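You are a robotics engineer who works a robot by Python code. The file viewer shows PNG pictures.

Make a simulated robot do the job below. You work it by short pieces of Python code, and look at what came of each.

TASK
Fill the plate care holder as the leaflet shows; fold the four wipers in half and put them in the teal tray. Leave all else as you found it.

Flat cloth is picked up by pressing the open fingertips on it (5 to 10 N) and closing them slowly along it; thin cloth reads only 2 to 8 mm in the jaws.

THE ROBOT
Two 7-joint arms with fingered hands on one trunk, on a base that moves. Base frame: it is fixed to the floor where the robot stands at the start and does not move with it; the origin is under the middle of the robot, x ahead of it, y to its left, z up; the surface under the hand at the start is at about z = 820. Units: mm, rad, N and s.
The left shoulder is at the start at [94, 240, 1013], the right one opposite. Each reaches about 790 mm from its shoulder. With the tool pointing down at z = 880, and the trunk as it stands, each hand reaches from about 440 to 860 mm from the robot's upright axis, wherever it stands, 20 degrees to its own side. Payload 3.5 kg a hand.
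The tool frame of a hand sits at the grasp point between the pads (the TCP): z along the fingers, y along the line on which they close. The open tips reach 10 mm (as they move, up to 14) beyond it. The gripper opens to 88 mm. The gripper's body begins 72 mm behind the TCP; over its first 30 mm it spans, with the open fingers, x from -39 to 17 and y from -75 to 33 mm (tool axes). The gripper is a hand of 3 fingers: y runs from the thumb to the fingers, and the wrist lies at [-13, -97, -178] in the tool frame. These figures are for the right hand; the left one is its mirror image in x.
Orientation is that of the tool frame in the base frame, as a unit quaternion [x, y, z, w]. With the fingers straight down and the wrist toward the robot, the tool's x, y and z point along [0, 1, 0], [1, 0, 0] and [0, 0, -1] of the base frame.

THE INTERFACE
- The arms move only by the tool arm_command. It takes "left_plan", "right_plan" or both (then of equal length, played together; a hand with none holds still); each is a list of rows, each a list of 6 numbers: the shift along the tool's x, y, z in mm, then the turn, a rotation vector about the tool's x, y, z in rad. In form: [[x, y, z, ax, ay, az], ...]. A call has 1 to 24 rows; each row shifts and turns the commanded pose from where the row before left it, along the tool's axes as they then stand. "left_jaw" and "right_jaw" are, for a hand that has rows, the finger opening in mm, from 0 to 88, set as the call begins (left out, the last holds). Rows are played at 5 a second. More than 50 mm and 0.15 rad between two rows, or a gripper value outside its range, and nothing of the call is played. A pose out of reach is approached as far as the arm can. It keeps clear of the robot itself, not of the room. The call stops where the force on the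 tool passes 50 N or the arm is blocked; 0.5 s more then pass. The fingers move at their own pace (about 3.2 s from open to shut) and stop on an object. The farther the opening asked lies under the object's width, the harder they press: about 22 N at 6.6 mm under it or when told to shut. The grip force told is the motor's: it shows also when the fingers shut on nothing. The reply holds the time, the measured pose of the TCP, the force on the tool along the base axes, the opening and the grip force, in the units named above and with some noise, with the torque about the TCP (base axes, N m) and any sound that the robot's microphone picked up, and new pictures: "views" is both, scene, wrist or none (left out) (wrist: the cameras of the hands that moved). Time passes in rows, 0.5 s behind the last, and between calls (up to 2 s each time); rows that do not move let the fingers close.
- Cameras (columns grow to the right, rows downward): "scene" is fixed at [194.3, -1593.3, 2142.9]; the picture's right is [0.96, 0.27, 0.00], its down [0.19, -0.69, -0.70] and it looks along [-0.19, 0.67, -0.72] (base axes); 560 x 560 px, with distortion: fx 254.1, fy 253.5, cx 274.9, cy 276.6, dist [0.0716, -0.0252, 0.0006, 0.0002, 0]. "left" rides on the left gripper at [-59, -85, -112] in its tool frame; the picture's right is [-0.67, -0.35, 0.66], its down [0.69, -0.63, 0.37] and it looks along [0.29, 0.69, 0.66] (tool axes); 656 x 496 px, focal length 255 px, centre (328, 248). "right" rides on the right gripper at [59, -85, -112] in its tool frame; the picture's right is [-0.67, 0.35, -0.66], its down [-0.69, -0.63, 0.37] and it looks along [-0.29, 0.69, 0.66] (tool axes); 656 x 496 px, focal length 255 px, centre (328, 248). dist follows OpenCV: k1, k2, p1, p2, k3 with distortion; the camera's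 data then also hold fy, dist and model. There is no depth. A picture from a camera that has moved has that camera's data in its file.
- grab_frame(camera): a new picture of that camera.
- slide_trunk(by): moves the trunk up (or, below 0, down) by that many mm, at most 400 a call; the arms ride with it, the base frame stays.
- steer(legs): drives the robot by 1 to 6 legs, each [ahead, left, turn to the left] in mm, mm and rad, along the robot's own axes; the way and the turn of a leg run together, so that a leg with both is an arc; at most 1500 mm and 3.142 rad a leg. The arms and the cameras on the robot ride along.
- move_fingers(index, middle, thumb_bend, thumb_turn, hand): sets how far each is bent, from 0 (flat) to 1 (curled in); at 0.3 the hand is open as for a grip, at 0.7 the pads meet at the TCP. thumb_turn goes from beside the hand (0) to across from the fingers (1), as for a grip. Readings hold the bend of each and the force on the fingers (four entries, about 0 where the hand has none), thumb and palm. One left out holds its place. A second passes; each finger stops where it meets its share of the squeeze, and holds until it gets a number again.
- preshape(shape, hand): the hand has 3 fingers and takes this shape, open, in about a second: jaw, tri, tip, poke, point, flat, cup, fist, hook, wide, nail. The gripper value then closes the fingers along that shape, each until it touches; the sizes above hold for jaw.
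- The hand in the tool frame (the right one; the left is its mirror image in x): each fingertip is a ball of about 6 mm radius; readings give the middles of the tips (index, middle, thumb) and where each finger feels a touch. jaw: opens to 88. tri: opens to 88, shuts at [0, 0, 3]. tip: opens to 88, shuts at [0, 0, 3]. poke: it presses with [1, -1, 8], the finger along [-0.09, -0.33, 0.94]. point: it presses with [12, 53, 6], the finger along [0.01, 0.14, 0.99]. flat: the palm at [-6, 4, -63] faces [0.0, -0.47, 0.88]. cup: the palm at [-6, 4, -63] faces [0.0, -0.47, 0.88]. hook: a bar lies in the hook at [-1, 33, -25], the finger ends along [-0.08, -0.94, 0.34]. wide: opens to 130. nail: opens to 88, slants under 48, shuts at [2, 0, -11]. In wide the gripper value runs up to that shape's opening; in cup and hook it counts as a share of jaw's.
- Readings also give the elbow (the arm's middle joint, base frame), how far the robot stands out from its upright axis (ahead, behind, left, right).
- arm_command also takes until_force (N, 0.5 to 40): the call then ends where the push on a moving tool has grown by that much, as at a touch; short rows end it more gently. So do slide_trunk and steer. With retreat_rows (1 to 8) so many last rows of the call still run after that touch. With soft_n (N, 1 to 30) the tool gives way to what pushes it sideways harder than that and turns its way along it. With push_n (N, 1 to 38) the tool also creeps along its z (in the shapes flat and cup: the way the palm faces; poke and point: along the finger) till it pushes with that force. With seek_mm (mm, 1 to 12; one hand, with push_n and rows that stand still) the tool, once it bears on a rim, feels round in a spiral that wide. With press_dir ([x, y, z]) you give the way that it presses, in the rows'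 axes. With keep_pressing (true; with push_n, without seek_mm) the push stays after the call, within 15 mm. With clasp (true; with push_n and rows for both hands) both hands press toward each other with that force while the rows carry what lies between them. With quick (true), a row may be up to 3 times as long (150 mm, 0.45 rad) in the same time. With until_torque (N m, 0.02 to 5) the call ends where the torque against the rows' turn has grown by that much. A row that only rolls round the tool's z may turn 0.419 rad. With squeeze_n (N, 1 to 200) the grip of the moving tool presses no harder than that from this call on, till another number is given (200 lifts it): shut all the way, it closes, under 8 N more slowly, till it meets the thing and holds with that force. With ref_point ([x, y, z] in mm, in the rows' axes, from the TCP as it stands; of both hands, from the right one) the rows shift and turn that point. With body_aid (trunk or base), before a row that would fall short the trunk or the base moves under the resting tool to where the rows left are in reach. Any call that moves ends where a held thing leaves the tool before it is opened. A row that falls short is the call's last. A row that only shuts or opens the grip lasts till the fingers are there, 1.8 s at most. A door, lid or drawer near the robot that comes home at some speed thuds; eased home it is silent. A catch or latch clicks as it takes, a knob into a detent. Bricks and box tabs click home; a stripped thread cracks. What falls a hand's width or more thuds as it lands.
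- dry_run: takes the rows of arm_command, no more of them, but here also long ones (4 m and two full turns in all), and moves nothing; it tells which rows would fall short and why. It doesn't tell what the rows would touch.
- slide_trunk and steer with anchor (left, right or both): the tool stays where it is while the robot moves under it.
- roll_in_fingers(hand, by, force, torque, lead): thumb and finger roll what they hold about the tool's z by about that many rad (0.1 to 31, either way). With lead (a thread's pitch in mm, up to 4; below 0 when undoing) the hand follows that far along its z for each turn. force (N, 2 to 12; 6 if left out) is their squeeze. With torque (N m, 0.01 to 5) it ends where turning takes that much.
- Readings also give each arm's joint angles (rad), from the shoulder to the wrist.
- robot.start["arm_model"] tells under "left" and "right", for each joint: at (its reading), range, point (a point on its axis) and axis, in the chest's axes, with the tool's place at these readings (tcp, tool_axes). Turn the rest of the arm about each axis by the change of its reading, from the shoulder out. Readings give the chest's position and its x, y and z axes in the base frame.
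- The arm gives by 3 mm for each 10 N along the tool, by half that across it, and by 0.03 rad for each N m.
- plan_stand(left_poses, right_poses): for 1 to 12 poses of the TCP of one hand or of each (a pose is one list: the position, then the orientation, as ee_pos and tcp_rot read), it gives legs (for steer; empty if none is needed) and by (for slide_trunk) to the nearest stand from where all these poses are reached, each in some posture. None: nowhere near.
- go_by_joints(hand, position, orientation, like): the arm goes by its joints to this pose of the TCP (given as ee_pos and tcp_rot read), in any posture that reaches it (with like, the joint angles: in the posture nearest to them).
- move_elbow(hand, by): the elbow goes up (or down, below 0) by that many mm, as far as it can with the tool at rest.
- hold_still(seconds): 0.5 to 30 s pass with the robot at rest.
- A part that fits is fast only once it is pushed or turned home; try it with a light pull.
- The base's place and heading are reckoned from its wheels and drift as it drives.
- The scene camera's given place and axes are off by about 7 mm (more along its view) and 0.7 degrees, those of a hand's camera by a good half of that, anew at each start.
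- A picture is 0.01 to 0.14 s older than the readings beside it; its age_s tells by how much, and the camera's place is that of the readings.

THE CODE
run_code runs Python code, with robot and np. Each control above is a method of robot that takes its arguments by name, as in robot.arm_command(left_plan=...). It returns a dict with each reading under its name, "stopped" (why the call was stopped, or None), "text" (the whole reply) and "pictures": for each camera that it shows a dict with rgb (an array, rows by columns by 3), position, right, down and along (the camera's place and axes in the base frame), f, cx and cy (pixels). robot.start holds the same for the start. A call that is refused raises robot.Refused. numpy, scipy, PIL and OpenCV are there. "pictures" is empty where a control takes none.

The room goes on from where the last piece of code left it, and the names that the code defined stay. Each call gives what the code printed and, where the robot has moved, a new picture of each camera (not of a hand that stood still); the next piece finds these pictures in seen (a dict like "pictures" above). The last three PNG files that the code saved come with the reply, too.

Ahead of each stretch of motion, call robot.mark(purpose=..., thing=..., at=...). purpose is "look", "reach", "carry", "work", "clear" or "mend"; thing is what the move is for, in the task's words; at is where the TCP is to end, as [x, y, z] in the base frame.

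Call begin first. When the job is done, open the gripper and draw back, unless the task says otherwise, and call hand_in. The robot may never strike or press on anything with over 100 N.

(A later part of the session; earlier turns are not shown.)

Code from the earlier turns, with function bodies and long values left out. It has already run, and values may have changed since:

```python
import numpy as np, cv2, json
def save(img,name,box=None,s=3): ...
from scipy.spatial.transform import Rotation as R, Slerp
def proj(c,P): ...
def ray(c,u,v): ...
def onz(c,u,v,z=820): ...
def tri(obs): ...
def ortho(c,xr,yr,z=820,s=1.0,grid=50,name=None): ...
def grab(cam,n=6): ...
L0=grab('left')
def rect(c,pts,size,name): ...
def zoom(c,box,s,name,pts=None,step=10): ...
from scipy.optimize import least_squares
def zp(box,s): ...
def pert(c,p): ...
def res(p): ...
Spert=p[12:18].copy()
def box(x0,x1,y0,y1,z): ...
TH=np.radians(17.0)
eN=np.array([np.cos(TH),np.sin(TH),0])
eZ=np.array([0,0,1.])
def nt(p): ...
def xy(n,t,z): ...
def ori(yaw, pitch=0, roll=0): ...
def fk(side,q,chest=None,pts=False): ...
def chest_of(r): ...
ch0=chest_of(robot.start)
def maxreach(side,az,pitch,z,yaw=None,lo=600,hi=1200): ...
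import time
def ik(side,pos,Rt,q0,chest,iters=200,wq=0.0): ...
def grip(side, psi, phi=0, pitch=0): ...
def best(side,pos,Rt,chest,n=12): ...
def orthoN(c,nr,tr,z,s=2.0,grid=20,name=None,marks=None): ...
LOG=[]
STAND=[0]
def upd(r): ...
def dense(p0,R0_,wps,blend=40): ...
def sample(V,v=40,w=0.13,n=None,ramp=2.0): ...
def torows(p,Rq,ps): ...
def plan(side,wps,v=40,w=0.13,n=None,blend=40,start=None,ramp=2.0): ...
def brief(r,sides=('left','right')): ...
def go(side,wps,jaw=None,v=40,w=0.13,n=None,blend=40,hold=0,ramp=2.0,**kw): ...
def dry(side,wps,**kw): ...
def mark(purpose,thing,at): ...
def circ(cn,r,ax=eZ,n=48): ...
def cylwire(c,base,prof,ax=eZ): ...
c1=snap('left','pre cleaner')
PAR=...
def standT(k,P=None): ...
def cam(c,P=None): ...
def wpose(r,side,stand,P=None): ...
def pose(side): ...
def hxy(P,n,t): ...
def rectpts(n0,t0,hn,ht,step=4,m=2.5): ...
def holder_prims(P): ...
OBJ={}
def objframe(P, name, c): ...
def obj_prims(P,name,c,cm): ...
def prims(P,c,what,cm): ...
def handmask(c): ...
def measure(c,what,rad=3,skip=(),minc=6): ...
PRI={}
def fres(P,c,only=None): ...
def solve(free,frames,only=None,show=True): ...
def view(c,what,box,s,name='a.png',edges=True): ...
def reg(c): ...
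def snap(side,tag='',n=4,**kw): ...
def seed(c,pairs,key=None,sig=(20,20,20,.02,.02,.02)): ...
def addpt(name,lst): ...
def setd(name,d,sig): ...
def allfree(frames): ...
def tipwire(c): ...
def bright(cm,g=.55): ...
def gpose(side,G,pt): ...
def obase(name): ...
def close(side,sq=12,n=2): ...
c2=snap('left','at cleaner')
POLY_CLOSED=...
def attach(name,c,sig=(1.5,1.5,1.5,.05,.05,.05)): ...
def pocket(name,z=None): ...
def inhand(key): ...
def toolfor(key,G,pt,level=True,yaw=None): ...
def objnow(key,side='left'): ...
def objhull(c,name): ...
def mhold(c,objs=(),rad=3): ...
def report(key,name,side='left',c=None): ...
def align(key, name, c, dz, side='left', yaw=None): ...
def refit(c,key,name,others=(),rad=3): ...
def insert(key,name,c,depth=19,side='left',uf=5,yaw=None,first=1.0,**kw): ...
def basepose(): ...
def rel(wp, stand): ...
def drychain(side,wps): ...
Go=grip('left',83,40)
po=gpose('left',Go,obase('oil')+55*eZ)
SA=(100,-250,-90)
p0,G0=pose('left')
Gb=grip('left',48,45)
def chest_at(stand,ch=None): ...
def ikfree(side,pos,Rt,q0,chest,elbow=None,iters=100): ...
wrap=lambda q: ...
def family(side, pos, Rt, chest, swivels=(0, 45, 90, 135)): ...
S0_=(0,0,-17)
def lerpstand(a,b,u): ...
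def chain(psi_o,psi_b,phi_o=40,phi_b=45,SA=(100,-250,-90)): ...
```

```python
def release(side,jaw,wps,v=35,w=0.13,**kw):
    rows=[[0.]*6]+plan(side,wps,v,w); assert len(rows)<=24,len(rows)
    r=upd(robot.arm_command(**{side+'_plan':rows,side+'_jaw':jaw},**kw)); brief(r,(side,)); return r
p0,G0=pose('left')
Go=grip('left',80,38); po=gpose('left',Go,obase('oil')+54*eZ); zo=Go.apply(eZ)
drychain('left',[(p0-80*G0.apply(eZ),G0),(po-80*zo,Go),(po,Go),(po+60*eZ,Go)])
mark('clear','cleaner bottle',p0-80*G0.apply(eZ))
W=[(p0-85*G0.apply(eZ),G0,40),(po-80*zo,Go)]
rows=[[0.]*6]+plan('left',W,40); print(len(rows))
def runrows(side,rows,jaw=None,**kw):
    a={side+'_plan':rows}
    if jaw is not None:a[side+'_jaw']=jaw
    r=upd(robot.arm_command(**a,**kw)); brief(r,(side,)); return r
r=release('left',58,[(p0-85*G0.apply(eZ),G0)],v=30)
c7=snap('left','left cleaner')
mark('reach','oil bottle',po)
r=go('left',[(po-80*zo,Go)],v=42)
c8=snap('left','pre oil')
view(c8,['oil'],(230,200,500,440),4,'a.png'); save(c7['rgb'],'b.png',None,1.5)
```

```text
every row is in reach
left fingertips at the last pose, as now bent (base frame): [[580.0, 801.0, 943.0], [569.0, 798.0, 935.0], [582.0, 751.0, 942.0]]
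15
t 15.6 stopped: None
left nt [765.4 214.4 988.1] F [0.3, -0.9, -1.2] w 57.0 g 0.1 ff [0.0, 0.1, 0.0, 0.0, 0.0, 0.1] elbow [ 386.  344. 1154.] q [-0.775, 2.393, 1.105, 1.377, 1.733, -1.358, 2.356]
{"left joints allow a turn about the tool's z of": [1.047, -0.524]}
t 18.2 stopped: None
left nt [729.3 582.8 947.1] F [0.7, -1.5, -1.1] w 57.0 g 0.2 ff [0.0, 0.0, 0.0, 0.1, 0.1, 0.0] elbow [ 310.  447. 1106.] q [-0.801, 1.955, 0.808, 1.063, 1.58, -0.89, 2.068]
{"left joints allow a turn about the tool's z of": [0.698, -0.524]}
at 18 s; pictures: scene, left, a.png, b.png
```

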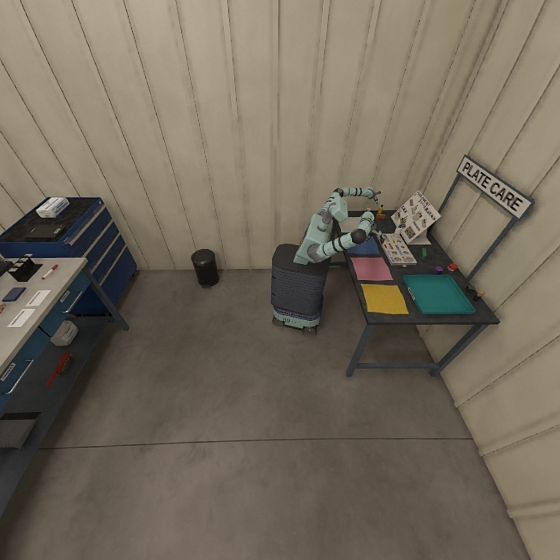

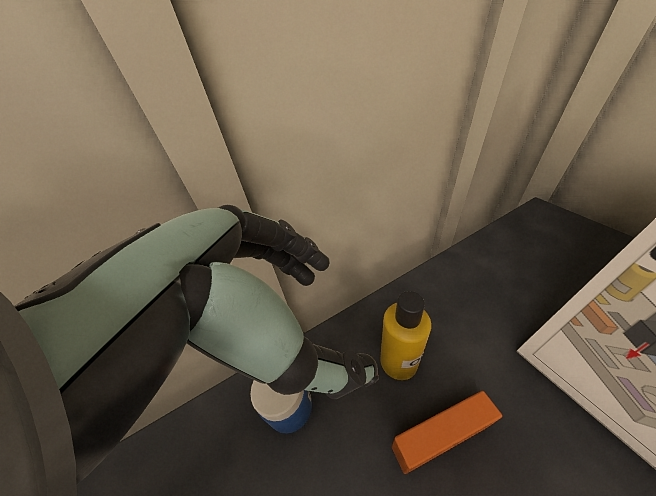

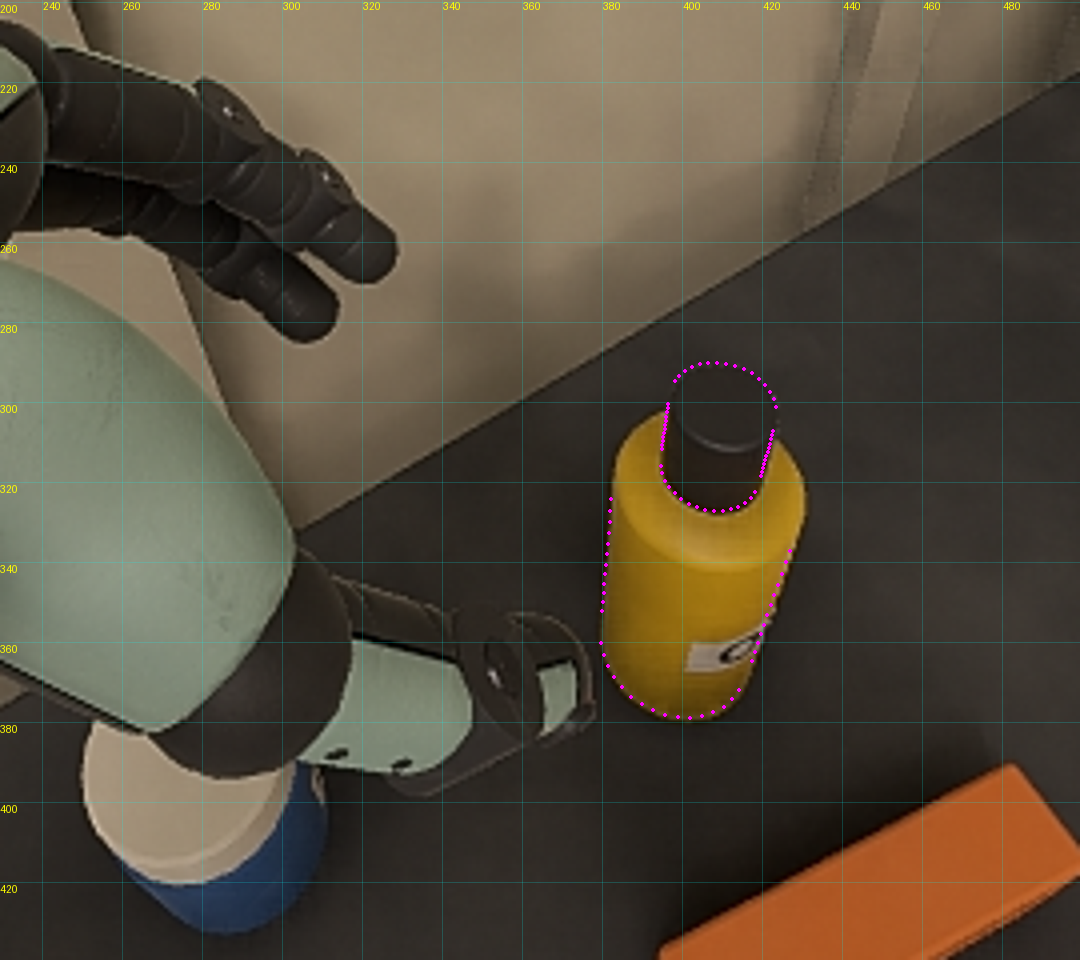

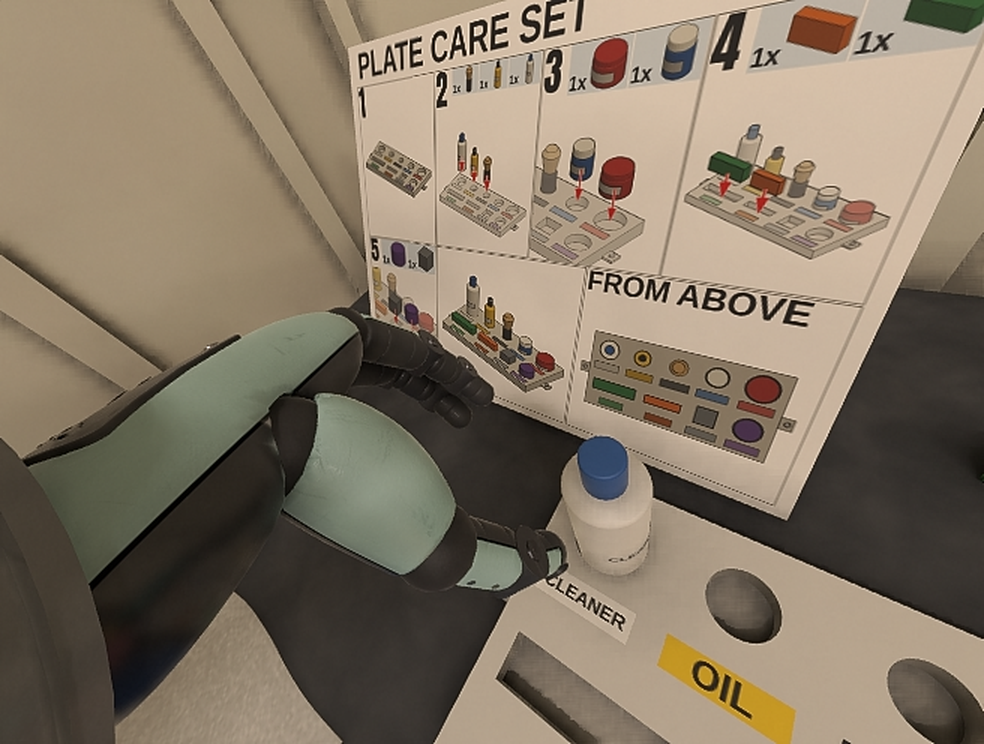

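```python
POLY_MID=np.array([(0,290),(60,250),(150,218),(215,200),(250,205),(312,234),(332,262),(316,288),(285,280),(306,332),(372,350),(380,380),(338,402),(290,398),(190,350),(80,496),(0,496)],np.int32)
c8['handpoly']=POLY_MID; c7['handpoly']=POLY_MID
print(measure(c8,['oil'],rad=3))
OBJ['blue']=[('side',0,0.,1),('near',0,0.,0),('far',0,1,0)]
setd('blue',[19.5,45],[3,6]); 
cm=cam(c8); top=tri([(cm,274,391),(cam(L0),232,416)]); print(nt(top[0]),top[1])
PAR['o_blue']=nt(top[0])[:2].copy(); PAR['d_blue'][1]=top[0][2]-PAR['zt'][0]
OBJ['fine']='box'; setd('fine',[37.5,9,30],[3,3,5])
A_=nt(onz(cm,404,473,PAR['zt'][0]));B_=nt(onz(cm,502,417,PAR['zt'][0])); print(A_,B_)
yw=np.arctan2(*(B_-A_)[1::-1]); PAR['o_fine']=np.r_[(A_+B_)[:2]/2+9*np.array([-np.sin(yw),np.cos(yw)]),yw]
view(c8,['oil','blue','fine'],(230,270,520,490),4,'a.png');view(c1,['fine'],(290,220,370,300),8,'b.png');view(L0,['blue'],(210,385,280,445),8,'c.png')
```

```text
87
[674.526 592.903 875.062] [array([-1.1, -0.7]), array([ 0.3, -0.6])]
[729.684 510.866 825.514] [816.745 496.11  825.514]
at 18 s; pictures: a.png, b.png, c.png
```

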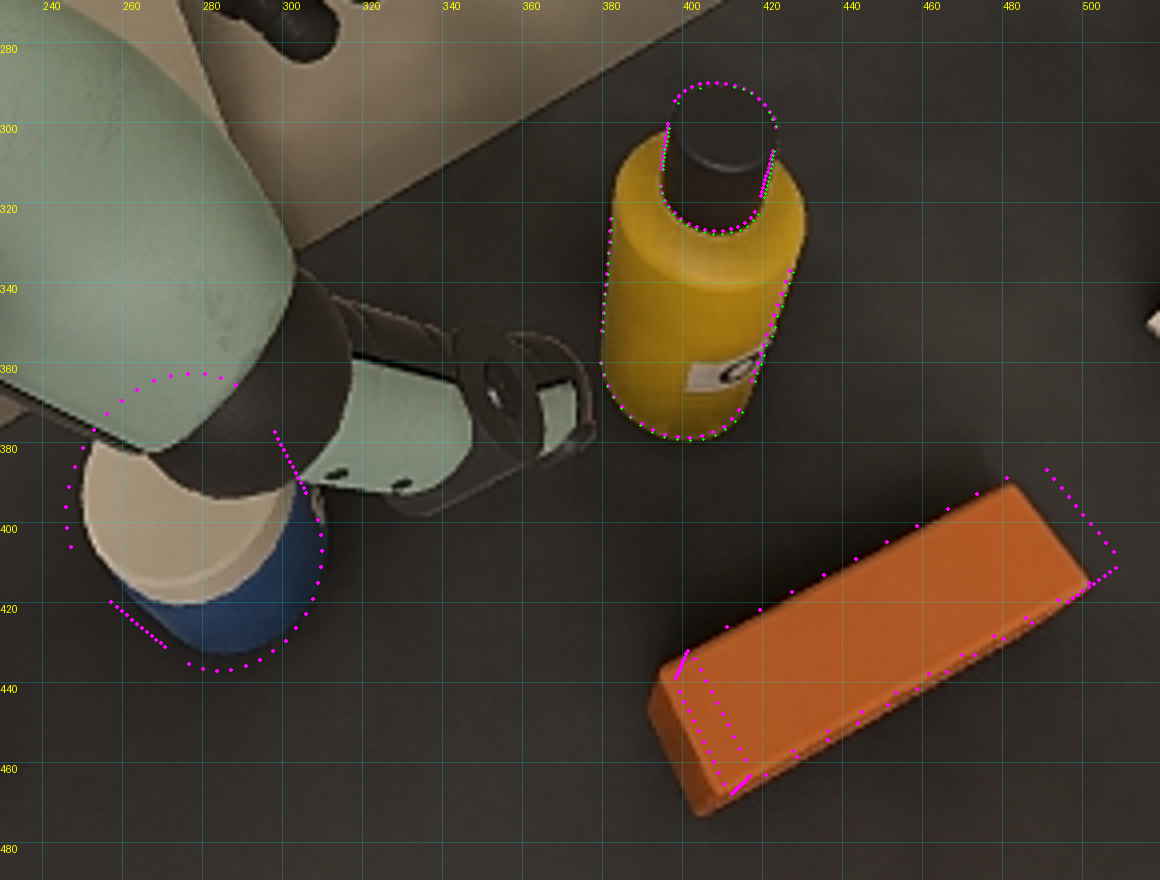

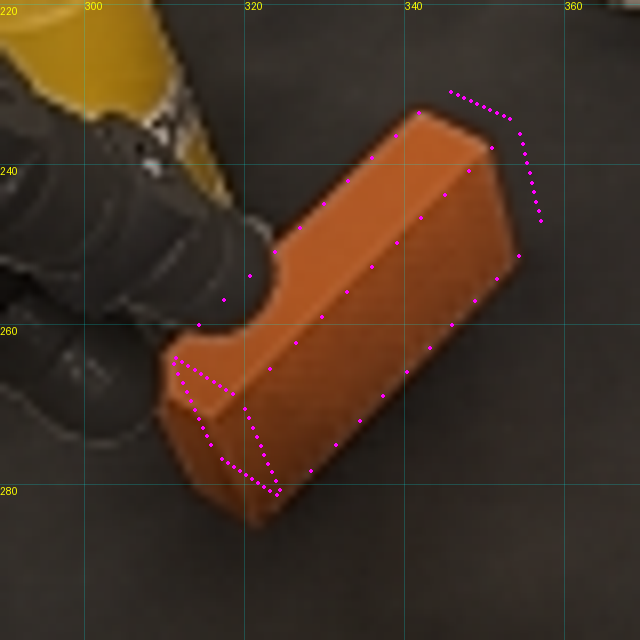

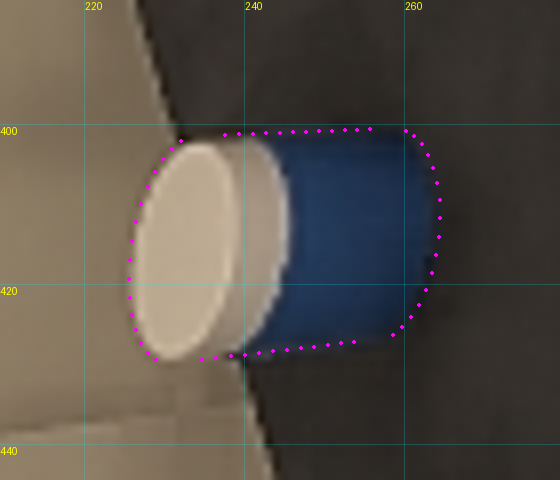

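```python
PAR['o_fine'][:2]+=[-5.3,1]; PAR['o_blue']=np.array([676.5,596.]); 
OBJ['blue']=[('side',0,0.,3),('near',0,0.,0),('far',2,1,0),('near',2,3,0)]; setd('blue',[19.5,49,19,37],[3,6,3,6])
for it in range(2):
    for c in(c8,L0): measure(c,['blue'],rad=4 if it==0 else 2,minc=4)
    for c in(c8,c1,c2): measure(c,['fine'],rad=4 if it==0 else 2)
    solve(['o_blue','d_blue','o_fine','d_fine'],[c8,L0,c1,c2],only=['blue','fine'],show=False)
c7['state']={'cleaner':'cleanerP'}; pk=nt(pocket('cleaner')); PAR['o_cleanerP']=np.array([pk[0],pk[1],0,4.7]); mhold(c7,['cleaner'])
def glob(extra,frames=None):
    fr=frames or [c for c in LOG if c.get('E')]
    solve(allfree(fr)+extra+['zt']+['st%d'%k for k in range(1,STAND[0]+1)],fr,show=False)
    for k in ['he_left','he_right','zt','zh','rows']+extra+['st%d'%k for k in range(1,STAND[0]+1)]: print(k,PAR[k])
t0=time.time()
glob(['o_cleaner','d_cleaner','o_cleaner@1','o_cleaner@2','o_oil','d_oil','o_blue','d_blue','o_fine','d_fine']); print(time.time()-t0)
view(c8,['oil','blue','fine'],(230,270,520,490),4,'a.png')
po=gpose('left',Go,obase('oil')+54*eZ); print(nt(po))
```

```text
he_left [ 0.887 -5.373  4.974  0.007  0.003  0.006]
he_right [ 0.266  2.025 -3.061  0.006 -0.001 -0.002]
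zt [825.621]
zh [845.751]
rows [796.87  707.03  755.029 666.439  -0.006]
o_cleaner [686.375 357.912]
d_cleaner [ 22.062  97.     10.83  103.178 125.042]
o_cleaner@1 [38.531  0.204 73.253 -0.017 -0.038 -0.   ]
o_cleaner@2 [39.024 -0.063 73.192 -0.017 -0.032 -0.   ]
o_oil [780.328 572.722]
d_oil [16.962 70.     8.722 77.228 97.003]
o_blue [676.708 595.614]
d_blue [19.978 46.988 18.724 34.736]
o_fine [767.046 512.802  -0.161]
d_fine [37.058  8.879 31.866]
31.252127647399902
[779.44  572.879 882.724]
at 18 s; pictures: a.png
```

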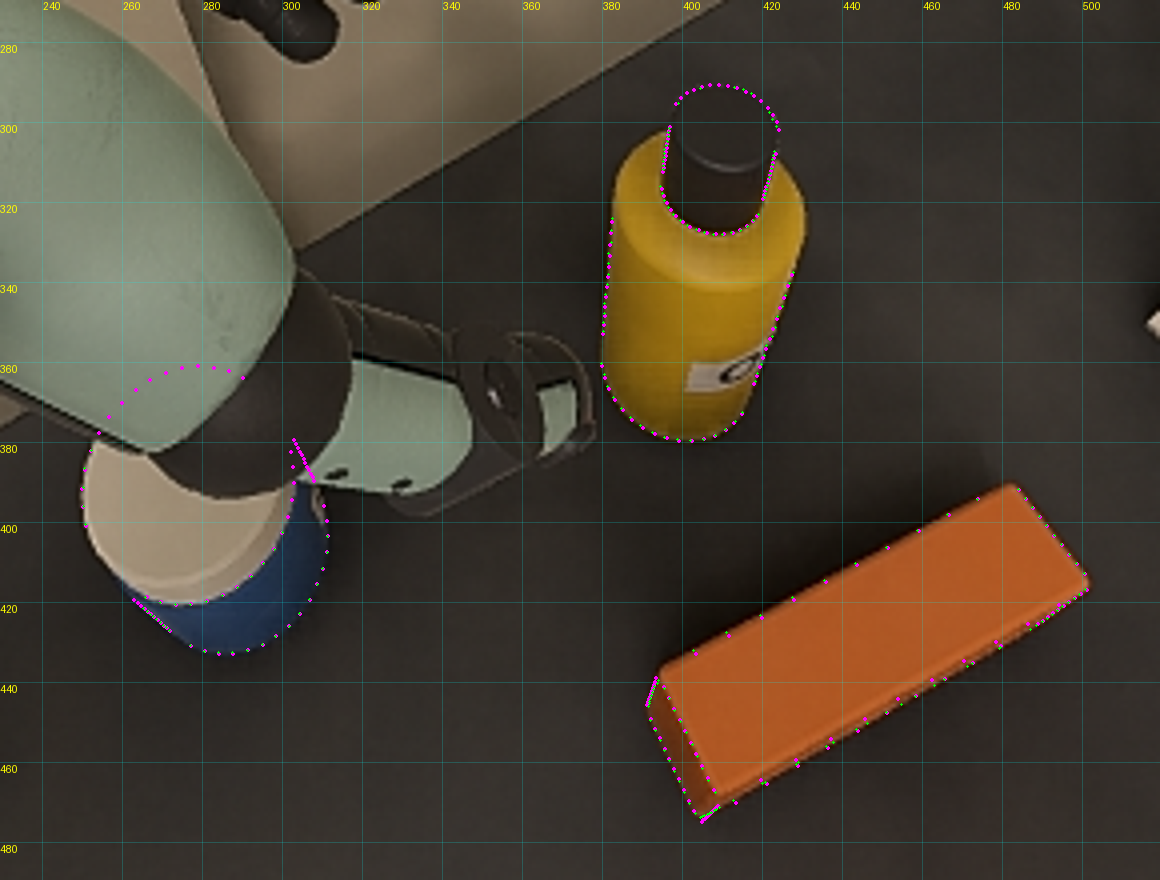

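```python
mark('reach','oil bottle',po)
r=go('left',[(po,Go)],v=25,jaw=52)
r=close('left',12,3)
c9=snap('left','closed oil',handpoly=POLY_CLOSED)
view(c9,['oil'],(230,200,500,440),4,'a.png')
```

```text
t 20.6 stopped: None
left nt [779.1 572.5 882.1] F [1.3, -1.9, -1.3] w 51.7 g 0.1 ff [0.0, 0.0, 0.1, 0.1, 0.0, 0.1] elbow [ 391.  375. 1093.] q [-1.112, 2.363, 0.386, 0.709, 2.286, -0.483, 1.801]
{"left joints allow a turn about the tool's z of": [0.698, 0.0]}
t 22.6 stopped: None
left nt [779.1 572.6 882.1] F [1.2, -1.8, -1.4] w 26.4 g 12.1 ff [7.5, 3.3, 0.0, 0.0, 11.1, 0.0] elbow [ 391.  375. 1092.] q [-1.112, 2.363, 0.387, 0.709, 2.286, -0.483, 1.799]
{'left_mean force': [1.2, -1.77, -1.28], 'left_touch': [[-5.5, 15.2, 2.7], [8.1, 14.4, 4.2], [-0.4, -17.7, 1.4]], 'right_mean force': [-0.77, 0.9, -0.57], "left joints allow a turn about the tool's z of": [0.698, 0.0]}
[[-5.1, 17.8, 4.9], [9.1, 17.3, 2.5], [0.3, -21.2, 1.8]]
at 23 s; pictures: scene, left, a.png
```

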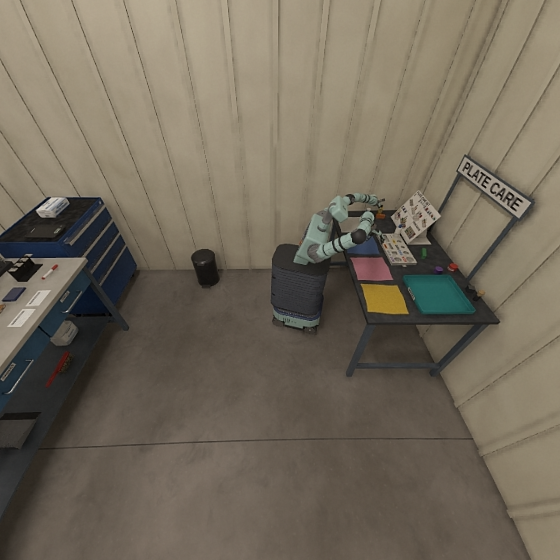

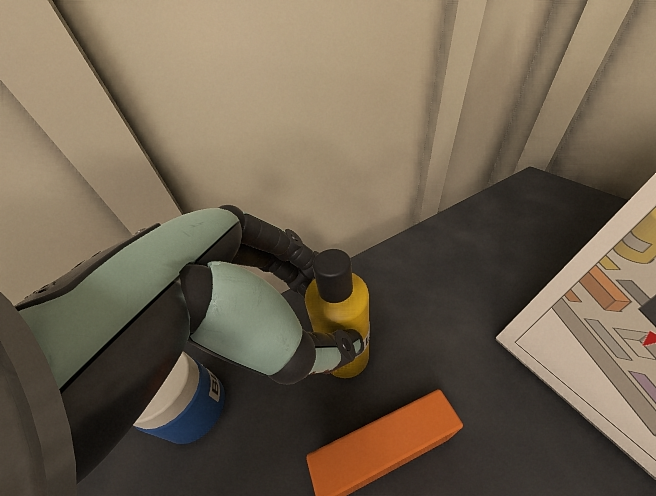

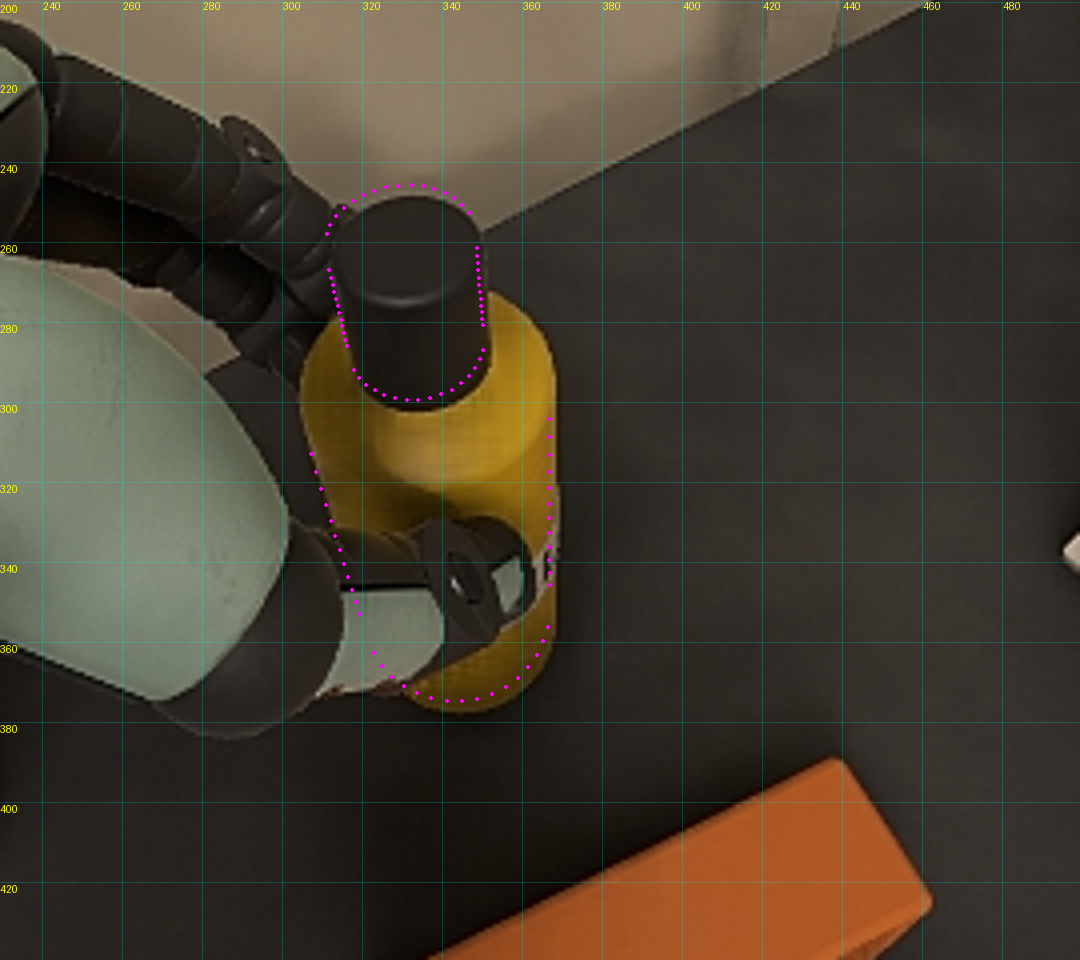

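```python
def gripfit(name,c):
    k=name+'G'; PAR['o_'+k]=PAR['o_'+name].copy(); c['state']={name:k}
    for it in range(2): measure(c,[name],rad=5 if it==0 else 2,minc=4); solve(['o_'+k],[c],only=[name],show=False)
    print('moved',PAR['o_'+k]-PAR['o_'+name]); old=PAR['o_'+name]; PAR['o_'+name]=PAR['o_'+k]; key=attach(name,c); PAR['o_'+name]=old; return key
ko=gripfit('oil',c9)
p0,G0=pose('left')
for psiH,Hp in((62,(700,125,935)),(50,(700,125,935))):
    Hh=(xy(*Hp),grip('left',psiH,38))
    SA1=(5,-250,-85); SA=(95,-250,-85)
    W=[(p0+60*eZ,G0),Hh]+[rel(Hh,lerpstand(S0_,SA1,u)) for u in(.25,.5,.75,1)]+[rel(Hh,SA)]
    Gp=grip('left',80,38)
    W+=[rel(w,SA) for w in [(xy(797,117,915),Gp),(xy(797,117,888),Gp),(xy(740,117,950),Gp),(xy(1010,-440,935),Gb),(xy(1068,-497,865),Gb),(xy(797,42,872),grip('left',80,45))]]
    drychain('left',W)
```

```text
moved [-0.351 -2.053]
left hand would fall short: row 2, 3 (row 2: joint 1, 7 at its end (1 is at the shoulder); short by 69.0 mm and 0.035 rad; another posture of the arm reaches the last pose; with body_aid the robot looks for a place from which the rows are in reach)
left fingertips at the last pose, as now bent (base frame): [[-246.0, 734.0, 870.0], [-247.0, 723.0, 860.0], [-209.0, 719.0, 868.0]]
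every row is in reach
left fingertips at the last pose, as now bent (base frame): [[-246.0, 734.0, 870.0], [-247.0, 723.0, 860.0], [-209.0, 719.0, 868.0]]
at 23 s; pictures: scene
```

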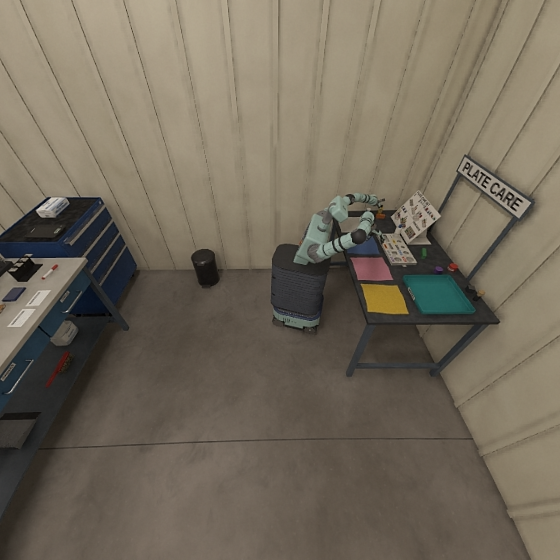

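```python
Hh=(xy(700,140,935),grip('left',50,38))
mark('carry','oil bottle',toolfor(ko,grip('left',80,38),pocket('oil',-15))[0])
r=go('left',[(p0+65*eZ-15*eN,G0,45),Hh],v=40)
c10=snap('left','oil front',state={'oil':ko,'cleaner':'cleanerP'},handpoly=POLY_CLOSED)
def leg(a,b):
    th=np.radians(b[2]-a[2]); h_=np.radians(a[2]); d=np.array(b[:2],float)-np.array(a[:2],float)
    d=np.array([[np.cos(h_),np.sin(h_)],[-np.sin(h_),np.cos(h_)]])@d
    V=np.eye(2) if abs(th)<1e-6 else np.array([[np.sin(th),-(1-np.cos(th))],[1-np.cos(th),np.sin(th)]])/th
    return [float(x) for x in np.r_[np.linalg.solve(V,d),th]]
print(leg(basepose(),(-5,-250,-85)))
view(c10,['oil','holder'],(230,150,656,496),3,'a.png')
```

```text
t 26.8 stopped: None
left nt [700.6 139.9 933.5] F [0.7, -1.7, -1.7] w 26.5 g 11.6 ff [7.8, 2.9, 0.0, 0.1, 10.9, 0.1] elbow [ 371.  347. 1175.] q [-0.545, 2.396, 0.761, 1.883, 1.382, -1.173, 2.922]
{'left_touch': [[-4.6, 14.7, 2.5], [7.1, 13.7, 4.3], [-0.5, -18.6, 3.1]], "left joints allow a turn about the tool's z of": [1.396, -0.349]}
[201.31942595318225, -169.2349020878233, -1.187823891356144]
at 27 s; pictures: scene, left, a.png
```

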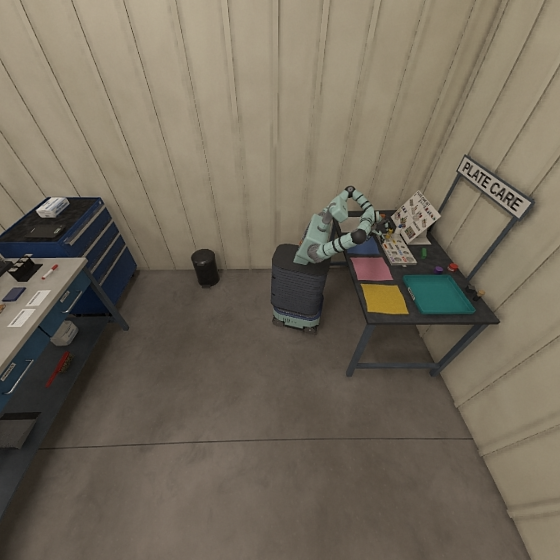

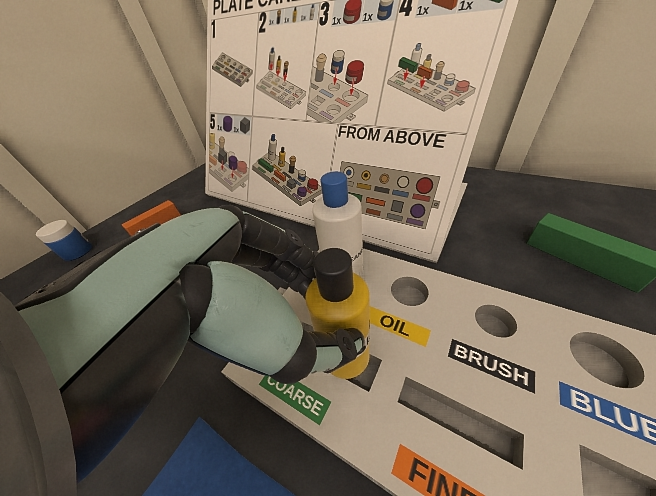

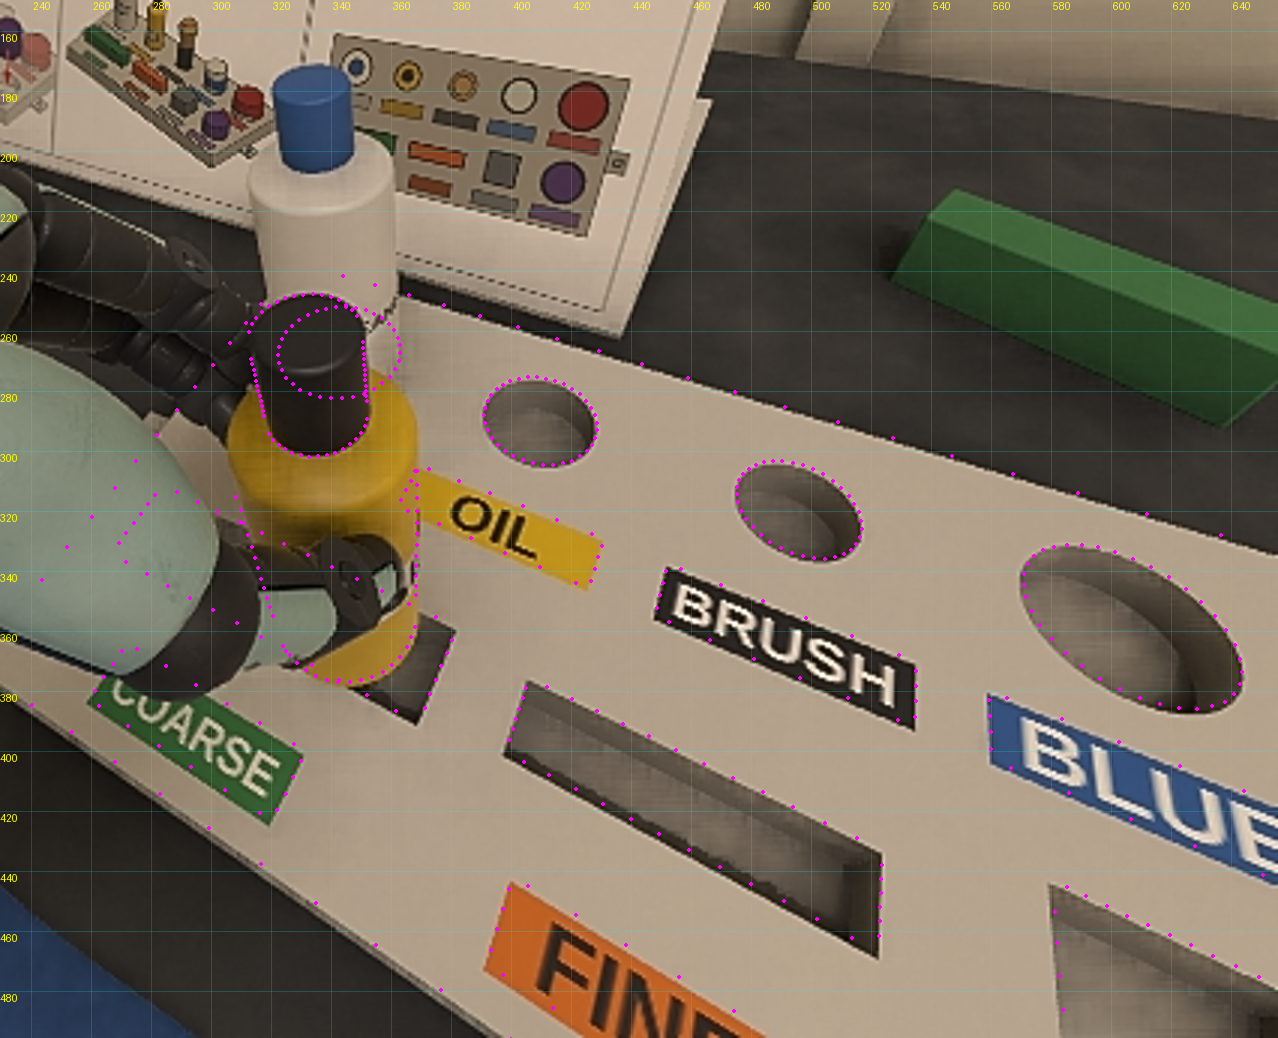

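```python
refit(c10,ko,'oil',['cleaner'])
def drive(target,anchor=None,legs=None):
    legs=legs or [leg(basepose(),target)]; print('legs',np.round(legs,2))
    r=upd(robot.steer(legs=legs,**({'anchor':anchor} if anchor else {})))
    k=STAND[0]+1; PAR['st%d'%k]=PAR['st%d'%STAND[0]].copy(); PRI['st%d'%k]=(PAR['st%d'%k].copy(),np.array([15,15,.7,.001,.001,.03])); STAND[0]=k
    brief(r); print('base',basepose(),r['stands out'],r['chest position'],r['trunk travel left (down, up)']); return r
r=drive((-5,-250,-85),'left')
S1=grab('scene',12); S1c=pert(S1,Spert)
c11=snap('left','after drive',state={'oil':ko,'cleaner':'cleanerP'},handpoly=POLY_CLOSED)
view(c11,['oil','holder'],(230,150,656,496),3,'a.png')
def basebox(b,hx,hy,z):
    Rz=R.from_euler('z',np.radians(b[2])+TH); return [xy(b[0],b[1],z)+Rz.apply([x,y,0]) for x,y in((-hx,-hy),(hx,-hy),(hx,hy),(-hx,hy),(-hx,-hy))]
b=basepose()
_=zoom(S1c,(240,200,400,380),7,'b.png',[[xy(b[0],b[1],0),xy(b[0],b[1],1200)]]+[basebox(b,235,190,z) for z in(0,300,780)])
```

```text
(67, 255) inhand [32.605 -0.587 45.444  0.014 -0.001  0.   ] fr [ 0.498 -0.382  0.288  0.002  0.    -0.   ]
legs [[ 201.32 -169.23   -1.19]]
t 36.8 stopped: None
left nt [698.9 148.4 933.4] F [0.3, -1.3, -2.7] w 25.0 g 11.7 ff [8.0, 2.5, 0.0, 0.0, 10.5, 0.1] elbow [348. -33. 961.] q [-0.888, 0.503, 2.112, 0.927, 1.538, -1.449, 0.867]
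right nt [  69.9 -728.1 1029. ] F [-0.1, 0.0, -0.2] w 87.7 g 0.2 ff [0.0, 0.0, 0.0, 0.0, 0.0, 0.0] elbow [-238. -607. 1247.] q [2.615, 0.789, -1.646, 1.857, -1.97, 1.604, -2.009]
{'left_touch': [[-4.8, 14.4, 2.6], [7.6, 13.9, 3.8], [-1.0, -18.2, 2.9]]}
base [  -2.488 -244.14   -84.609] [550.0, 390.0, 760.0, 320.0] [95.7, -293.3, 1020.4] [-110.0, 345.0]
at 37 s; pictures: scene, right, left, a.png, b.png
```

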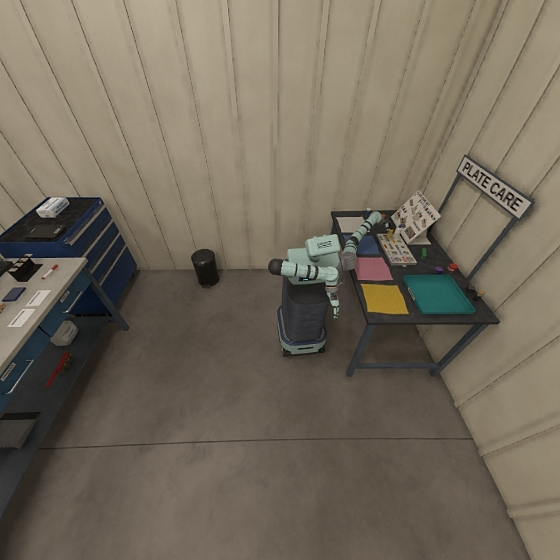

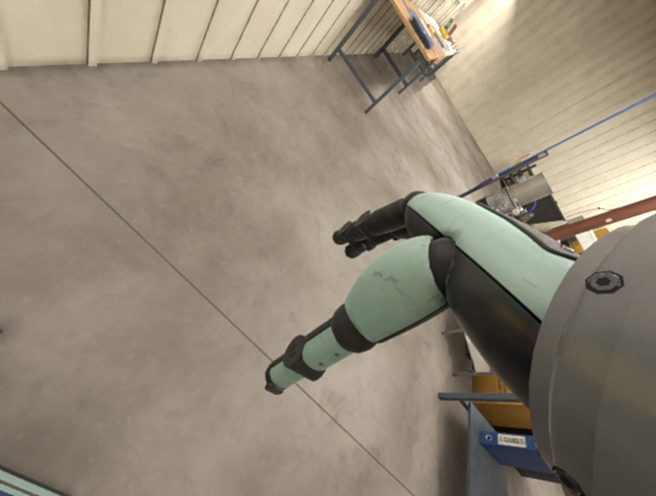

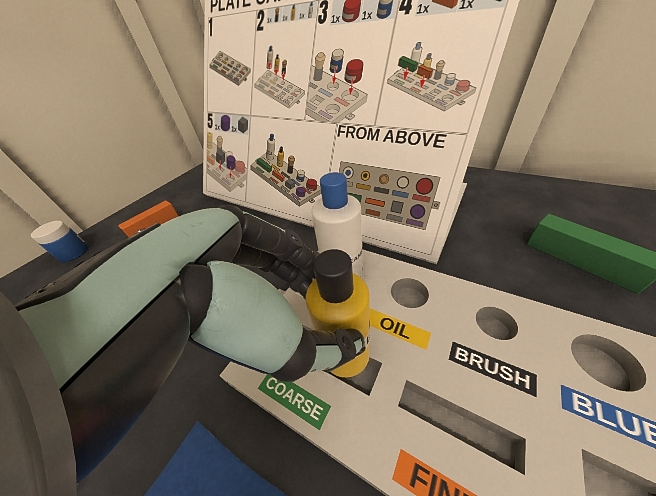

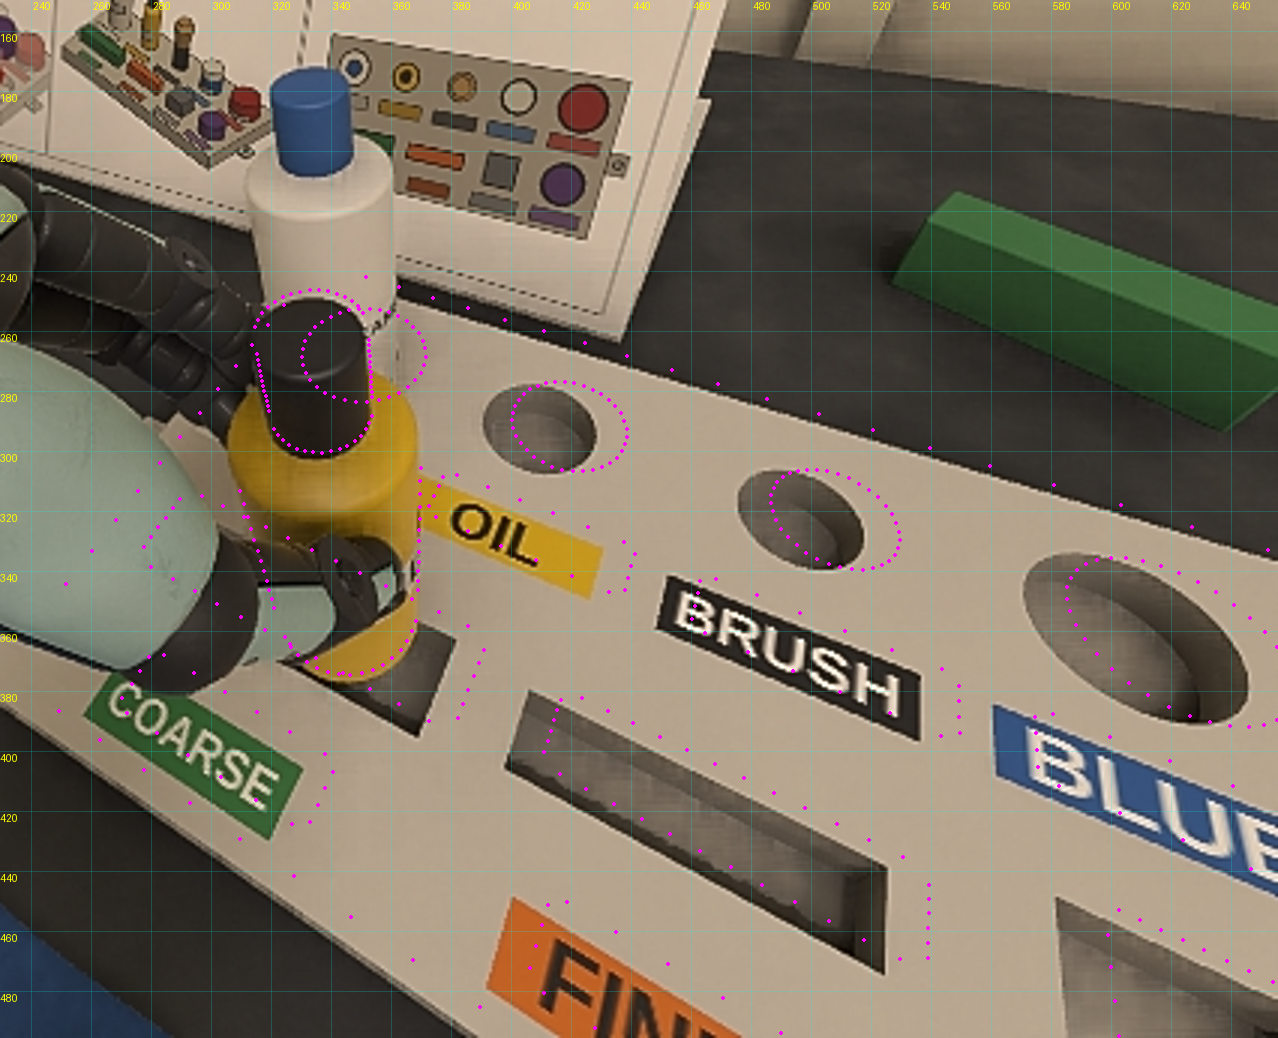

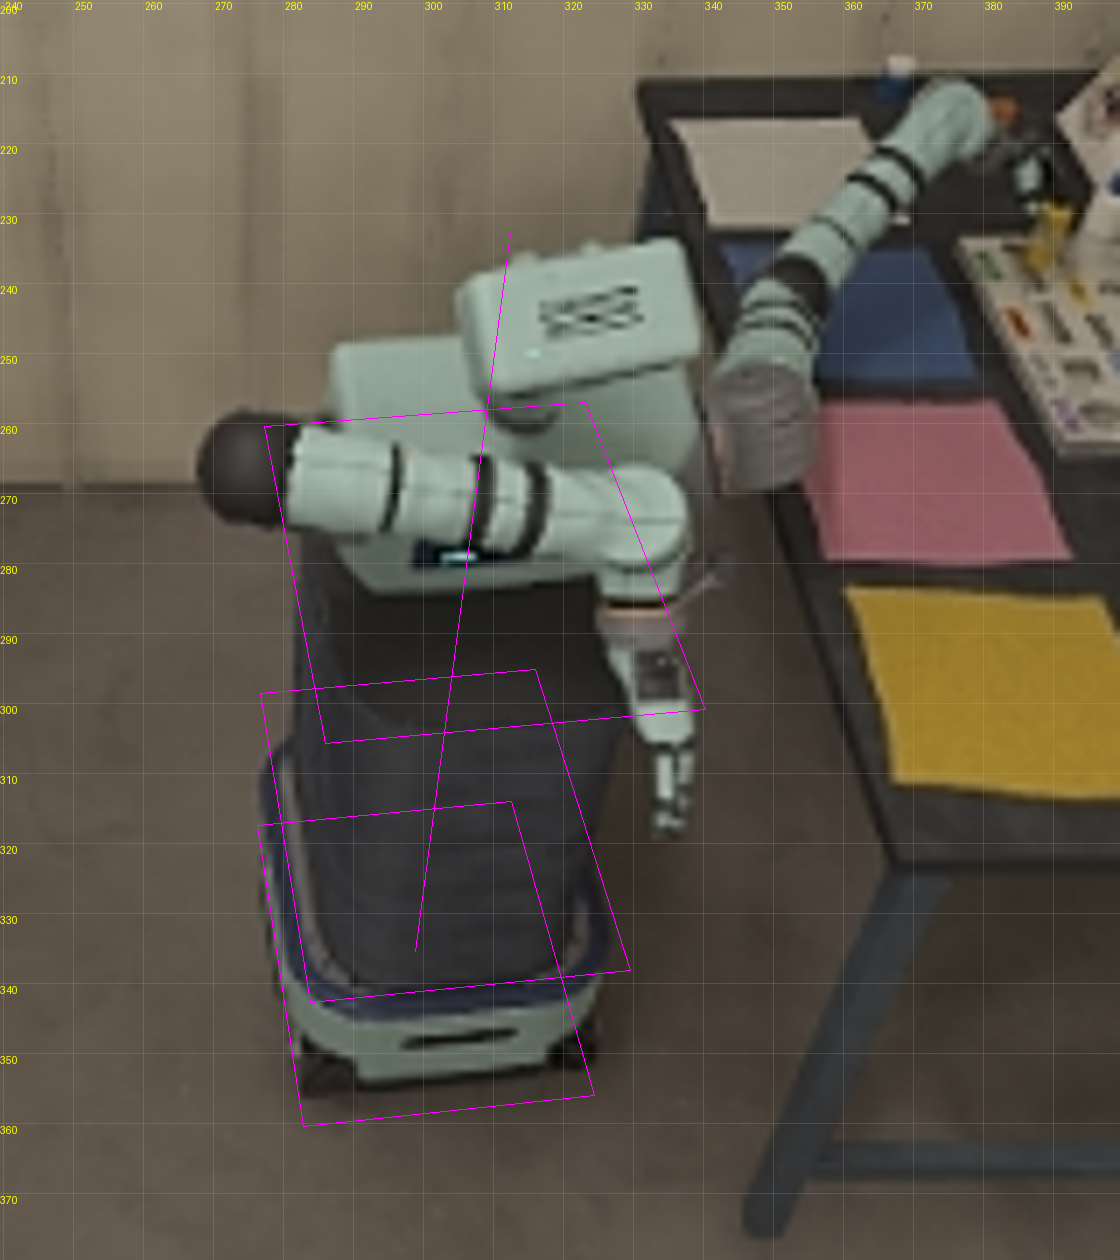

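```python
from scipy.ndimage import gaussian_filter
def locate(c,objs=(),span=24):
    k='st%d'%c['stand']; g=gaussian_filter(c['rgb'].astype(float).mean(2),1.2); gy,gx=np.gradient(g)
    old=c.get('block',[]); c['block']=old+[x for x in [objhull(c,o) for o in objs] if x is not None]; hm=handmask(c); c['block']=old
    gx[hm>0]=0;gy[hm>0]=0
    pr=holder_prims(PAR); P=np.vstack([v[0] for v in pr.values()]); O=np.vstack([v[1] for v in pr.values()]); cm=cam(c)
    q0=proj(cm,P); ok=np.isfinite(q0).all(1)&(q0[:,0]>-30)&(q0[:,0]<690)&(q0[:,1]>-30)&(q0[:,1]<530); P=P[ok];O=O[ok]; cen=P.mean(0)
    nr=proj(cm,P+O*.5)-proj(cm,P); nr/=np.linalg.norm(nr,axis=1)[:,None]; best_=(-1,)
    for a_ in np.arange(-.024,.025,.008):
        Pr=cen+R.from_euler('z',a_).apply(P-cen)
        for dx in np.arange(-span,span+1,1.5):
            for dy in np.arange(-span,span+1,1.5):
                q=np.nan_to_num(proj(cm,Pr+[dx,dy,0]),nan=-5).round().astype(int); m=(q[:,0]>=0)&(q[:,0]<656)&(q[:,1]>=0)&(q[:,1]<496)
                s=np.clip(gx[q[m,1],q[m,0]]*nr[m,0]+gy[q[m,1],q[m,0]]*nr[m,1],-8,12).sum()
                if s>best_[0]: best_=(s,a_,dx,dy)
    _,a_,dx,dy=best_; Pm=cen+R.from_euler('z',a_).apply(P-cen)+[dx,dy,0]; q=proj(cm,Pm)
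    ii=np.linspace(0,len(P)-1,12).astype(int); x0=PAR[k].copy()
    def f(x):
        PP=dict(PAR);PP[k]=x; return np.r_[(proj(cam(c,PP),P[ii])-q[ii]).ravel(),(x-x0)/PRI[k][1]]
    PAR[k]=least_squares(f,x0,x_scale='jac').x
    for rad in(4,2): n=mhold(c,objs,rad); solve([k,'fr%d'%c['id']],[x for x in LOG if x['stand']==c['stand'] and x.get('E')],only=['holder'],show=False)
    print('located',n,k,PAR[k],'fr',PAR['fr%d'%c['id']],'med px',np.median(np.abs(fres(PAR,c,['holder'])))*.6,'base',basepose())
locate(c11,['oil','cleaner'])
SA=(101,-262,-86)
Gp=grip('left',80,38); Gb=grip('left',48,45)
Hh=pose('left')
drychain('left',[rel(w,SA) for w in [Hh,(xy(797,117,915),Gp),(xy(797,117,888),Gp),(xy(740,117,950),Gp),(xy(1010,-440,935),Gb),(xy(1068,-497,865),Gb),(xy(797,42,872),grip('left',80,45)),(xy(1063,-206,856),grip('left',62,45))]])
```

```text
located 259 st1 [ 5.661 -6.44  -0.141  0.    -0.    -0.012] fr [ 0.017  0.051  0.049  0.     0.    -0.   ] med px 0.173380057251425 base [  -1.754 -242.69   -85.311]
every row is in reach
left fingertips at the last pose, as now bent (base frame): [[973.0, 140.0, 857.0], [963.0, 139.0, 847.0], [963.0, 100.0, 854.0]]
at 37 s; pictures: scene
```

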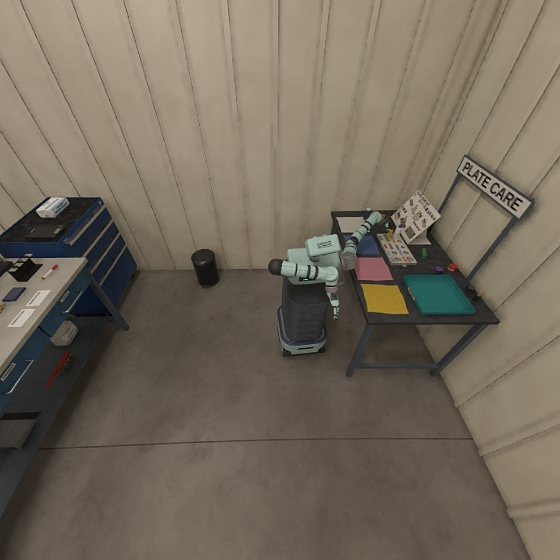

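```python
r=drive(SA,'left')
c12=snap('left','stand A',state={'oil':ko,'cleaner':'cleanerP'},handpoly=POLY_CLOSED)
locate(c12,['oil','cleaner'],span=12)
S2=grab('scene',12); S2c=pert(S2,Spert); b=basepose()
_=zoom(S2c,(250,200,410,380),7,'b.png',[[xy(b[0],b[1],0),xy(b[0],b[1],1200)]]+[basebox(b,235,180,z) for z in(780,)])
```

```text
legs [[ 27.04 101.    -0.01]]
t 39.4 stopped: None
left nt [699.  148.3 933.2] F [-1.1, -1.5, -3.5] w 25.0 g 11.9 ff [7.9, 2.6, 0.0, 0.0, 10.4, 0.0] elbow [376. -43. 934.] q [-0.887, 0.23, 2.185, 1.162, 1.695, -1.607, 0.888]
right nt [ 166.2 -746.9 1029. ] F [-0.2, -0.8, -0.9] w 87.7 g 0.1 ff [0.0, 0.1, 0.0, 0.1, 0.0, 0.0] elbow [-140. -622. 1247.] q [2.616, 0.789, -1.646, 1.857, -1.97, 1.606, -2.011]
{'left_touch': [[-4.5, 14.8, 3.6], [6.7, 15.3, 4.3], [-0.4, -17.6, 2.8]]}
base [ 101.585 -263.917  -85.655] [550.0, 430.0, 660.0, 320.0] [198.4, -281.0, 1019.7] [-109.0, 346.0]
located 260 st2 [ 5.117 -6.264 -0.011  0.    -0.    -0.012] fr [-0.008 -0.047 -0.046  0.     0.    -0.   ] med px 0.15413736599449912 base [ 101.282 -263.653  -85.644]
at 39 s; pictures: scene, right, b.png
```

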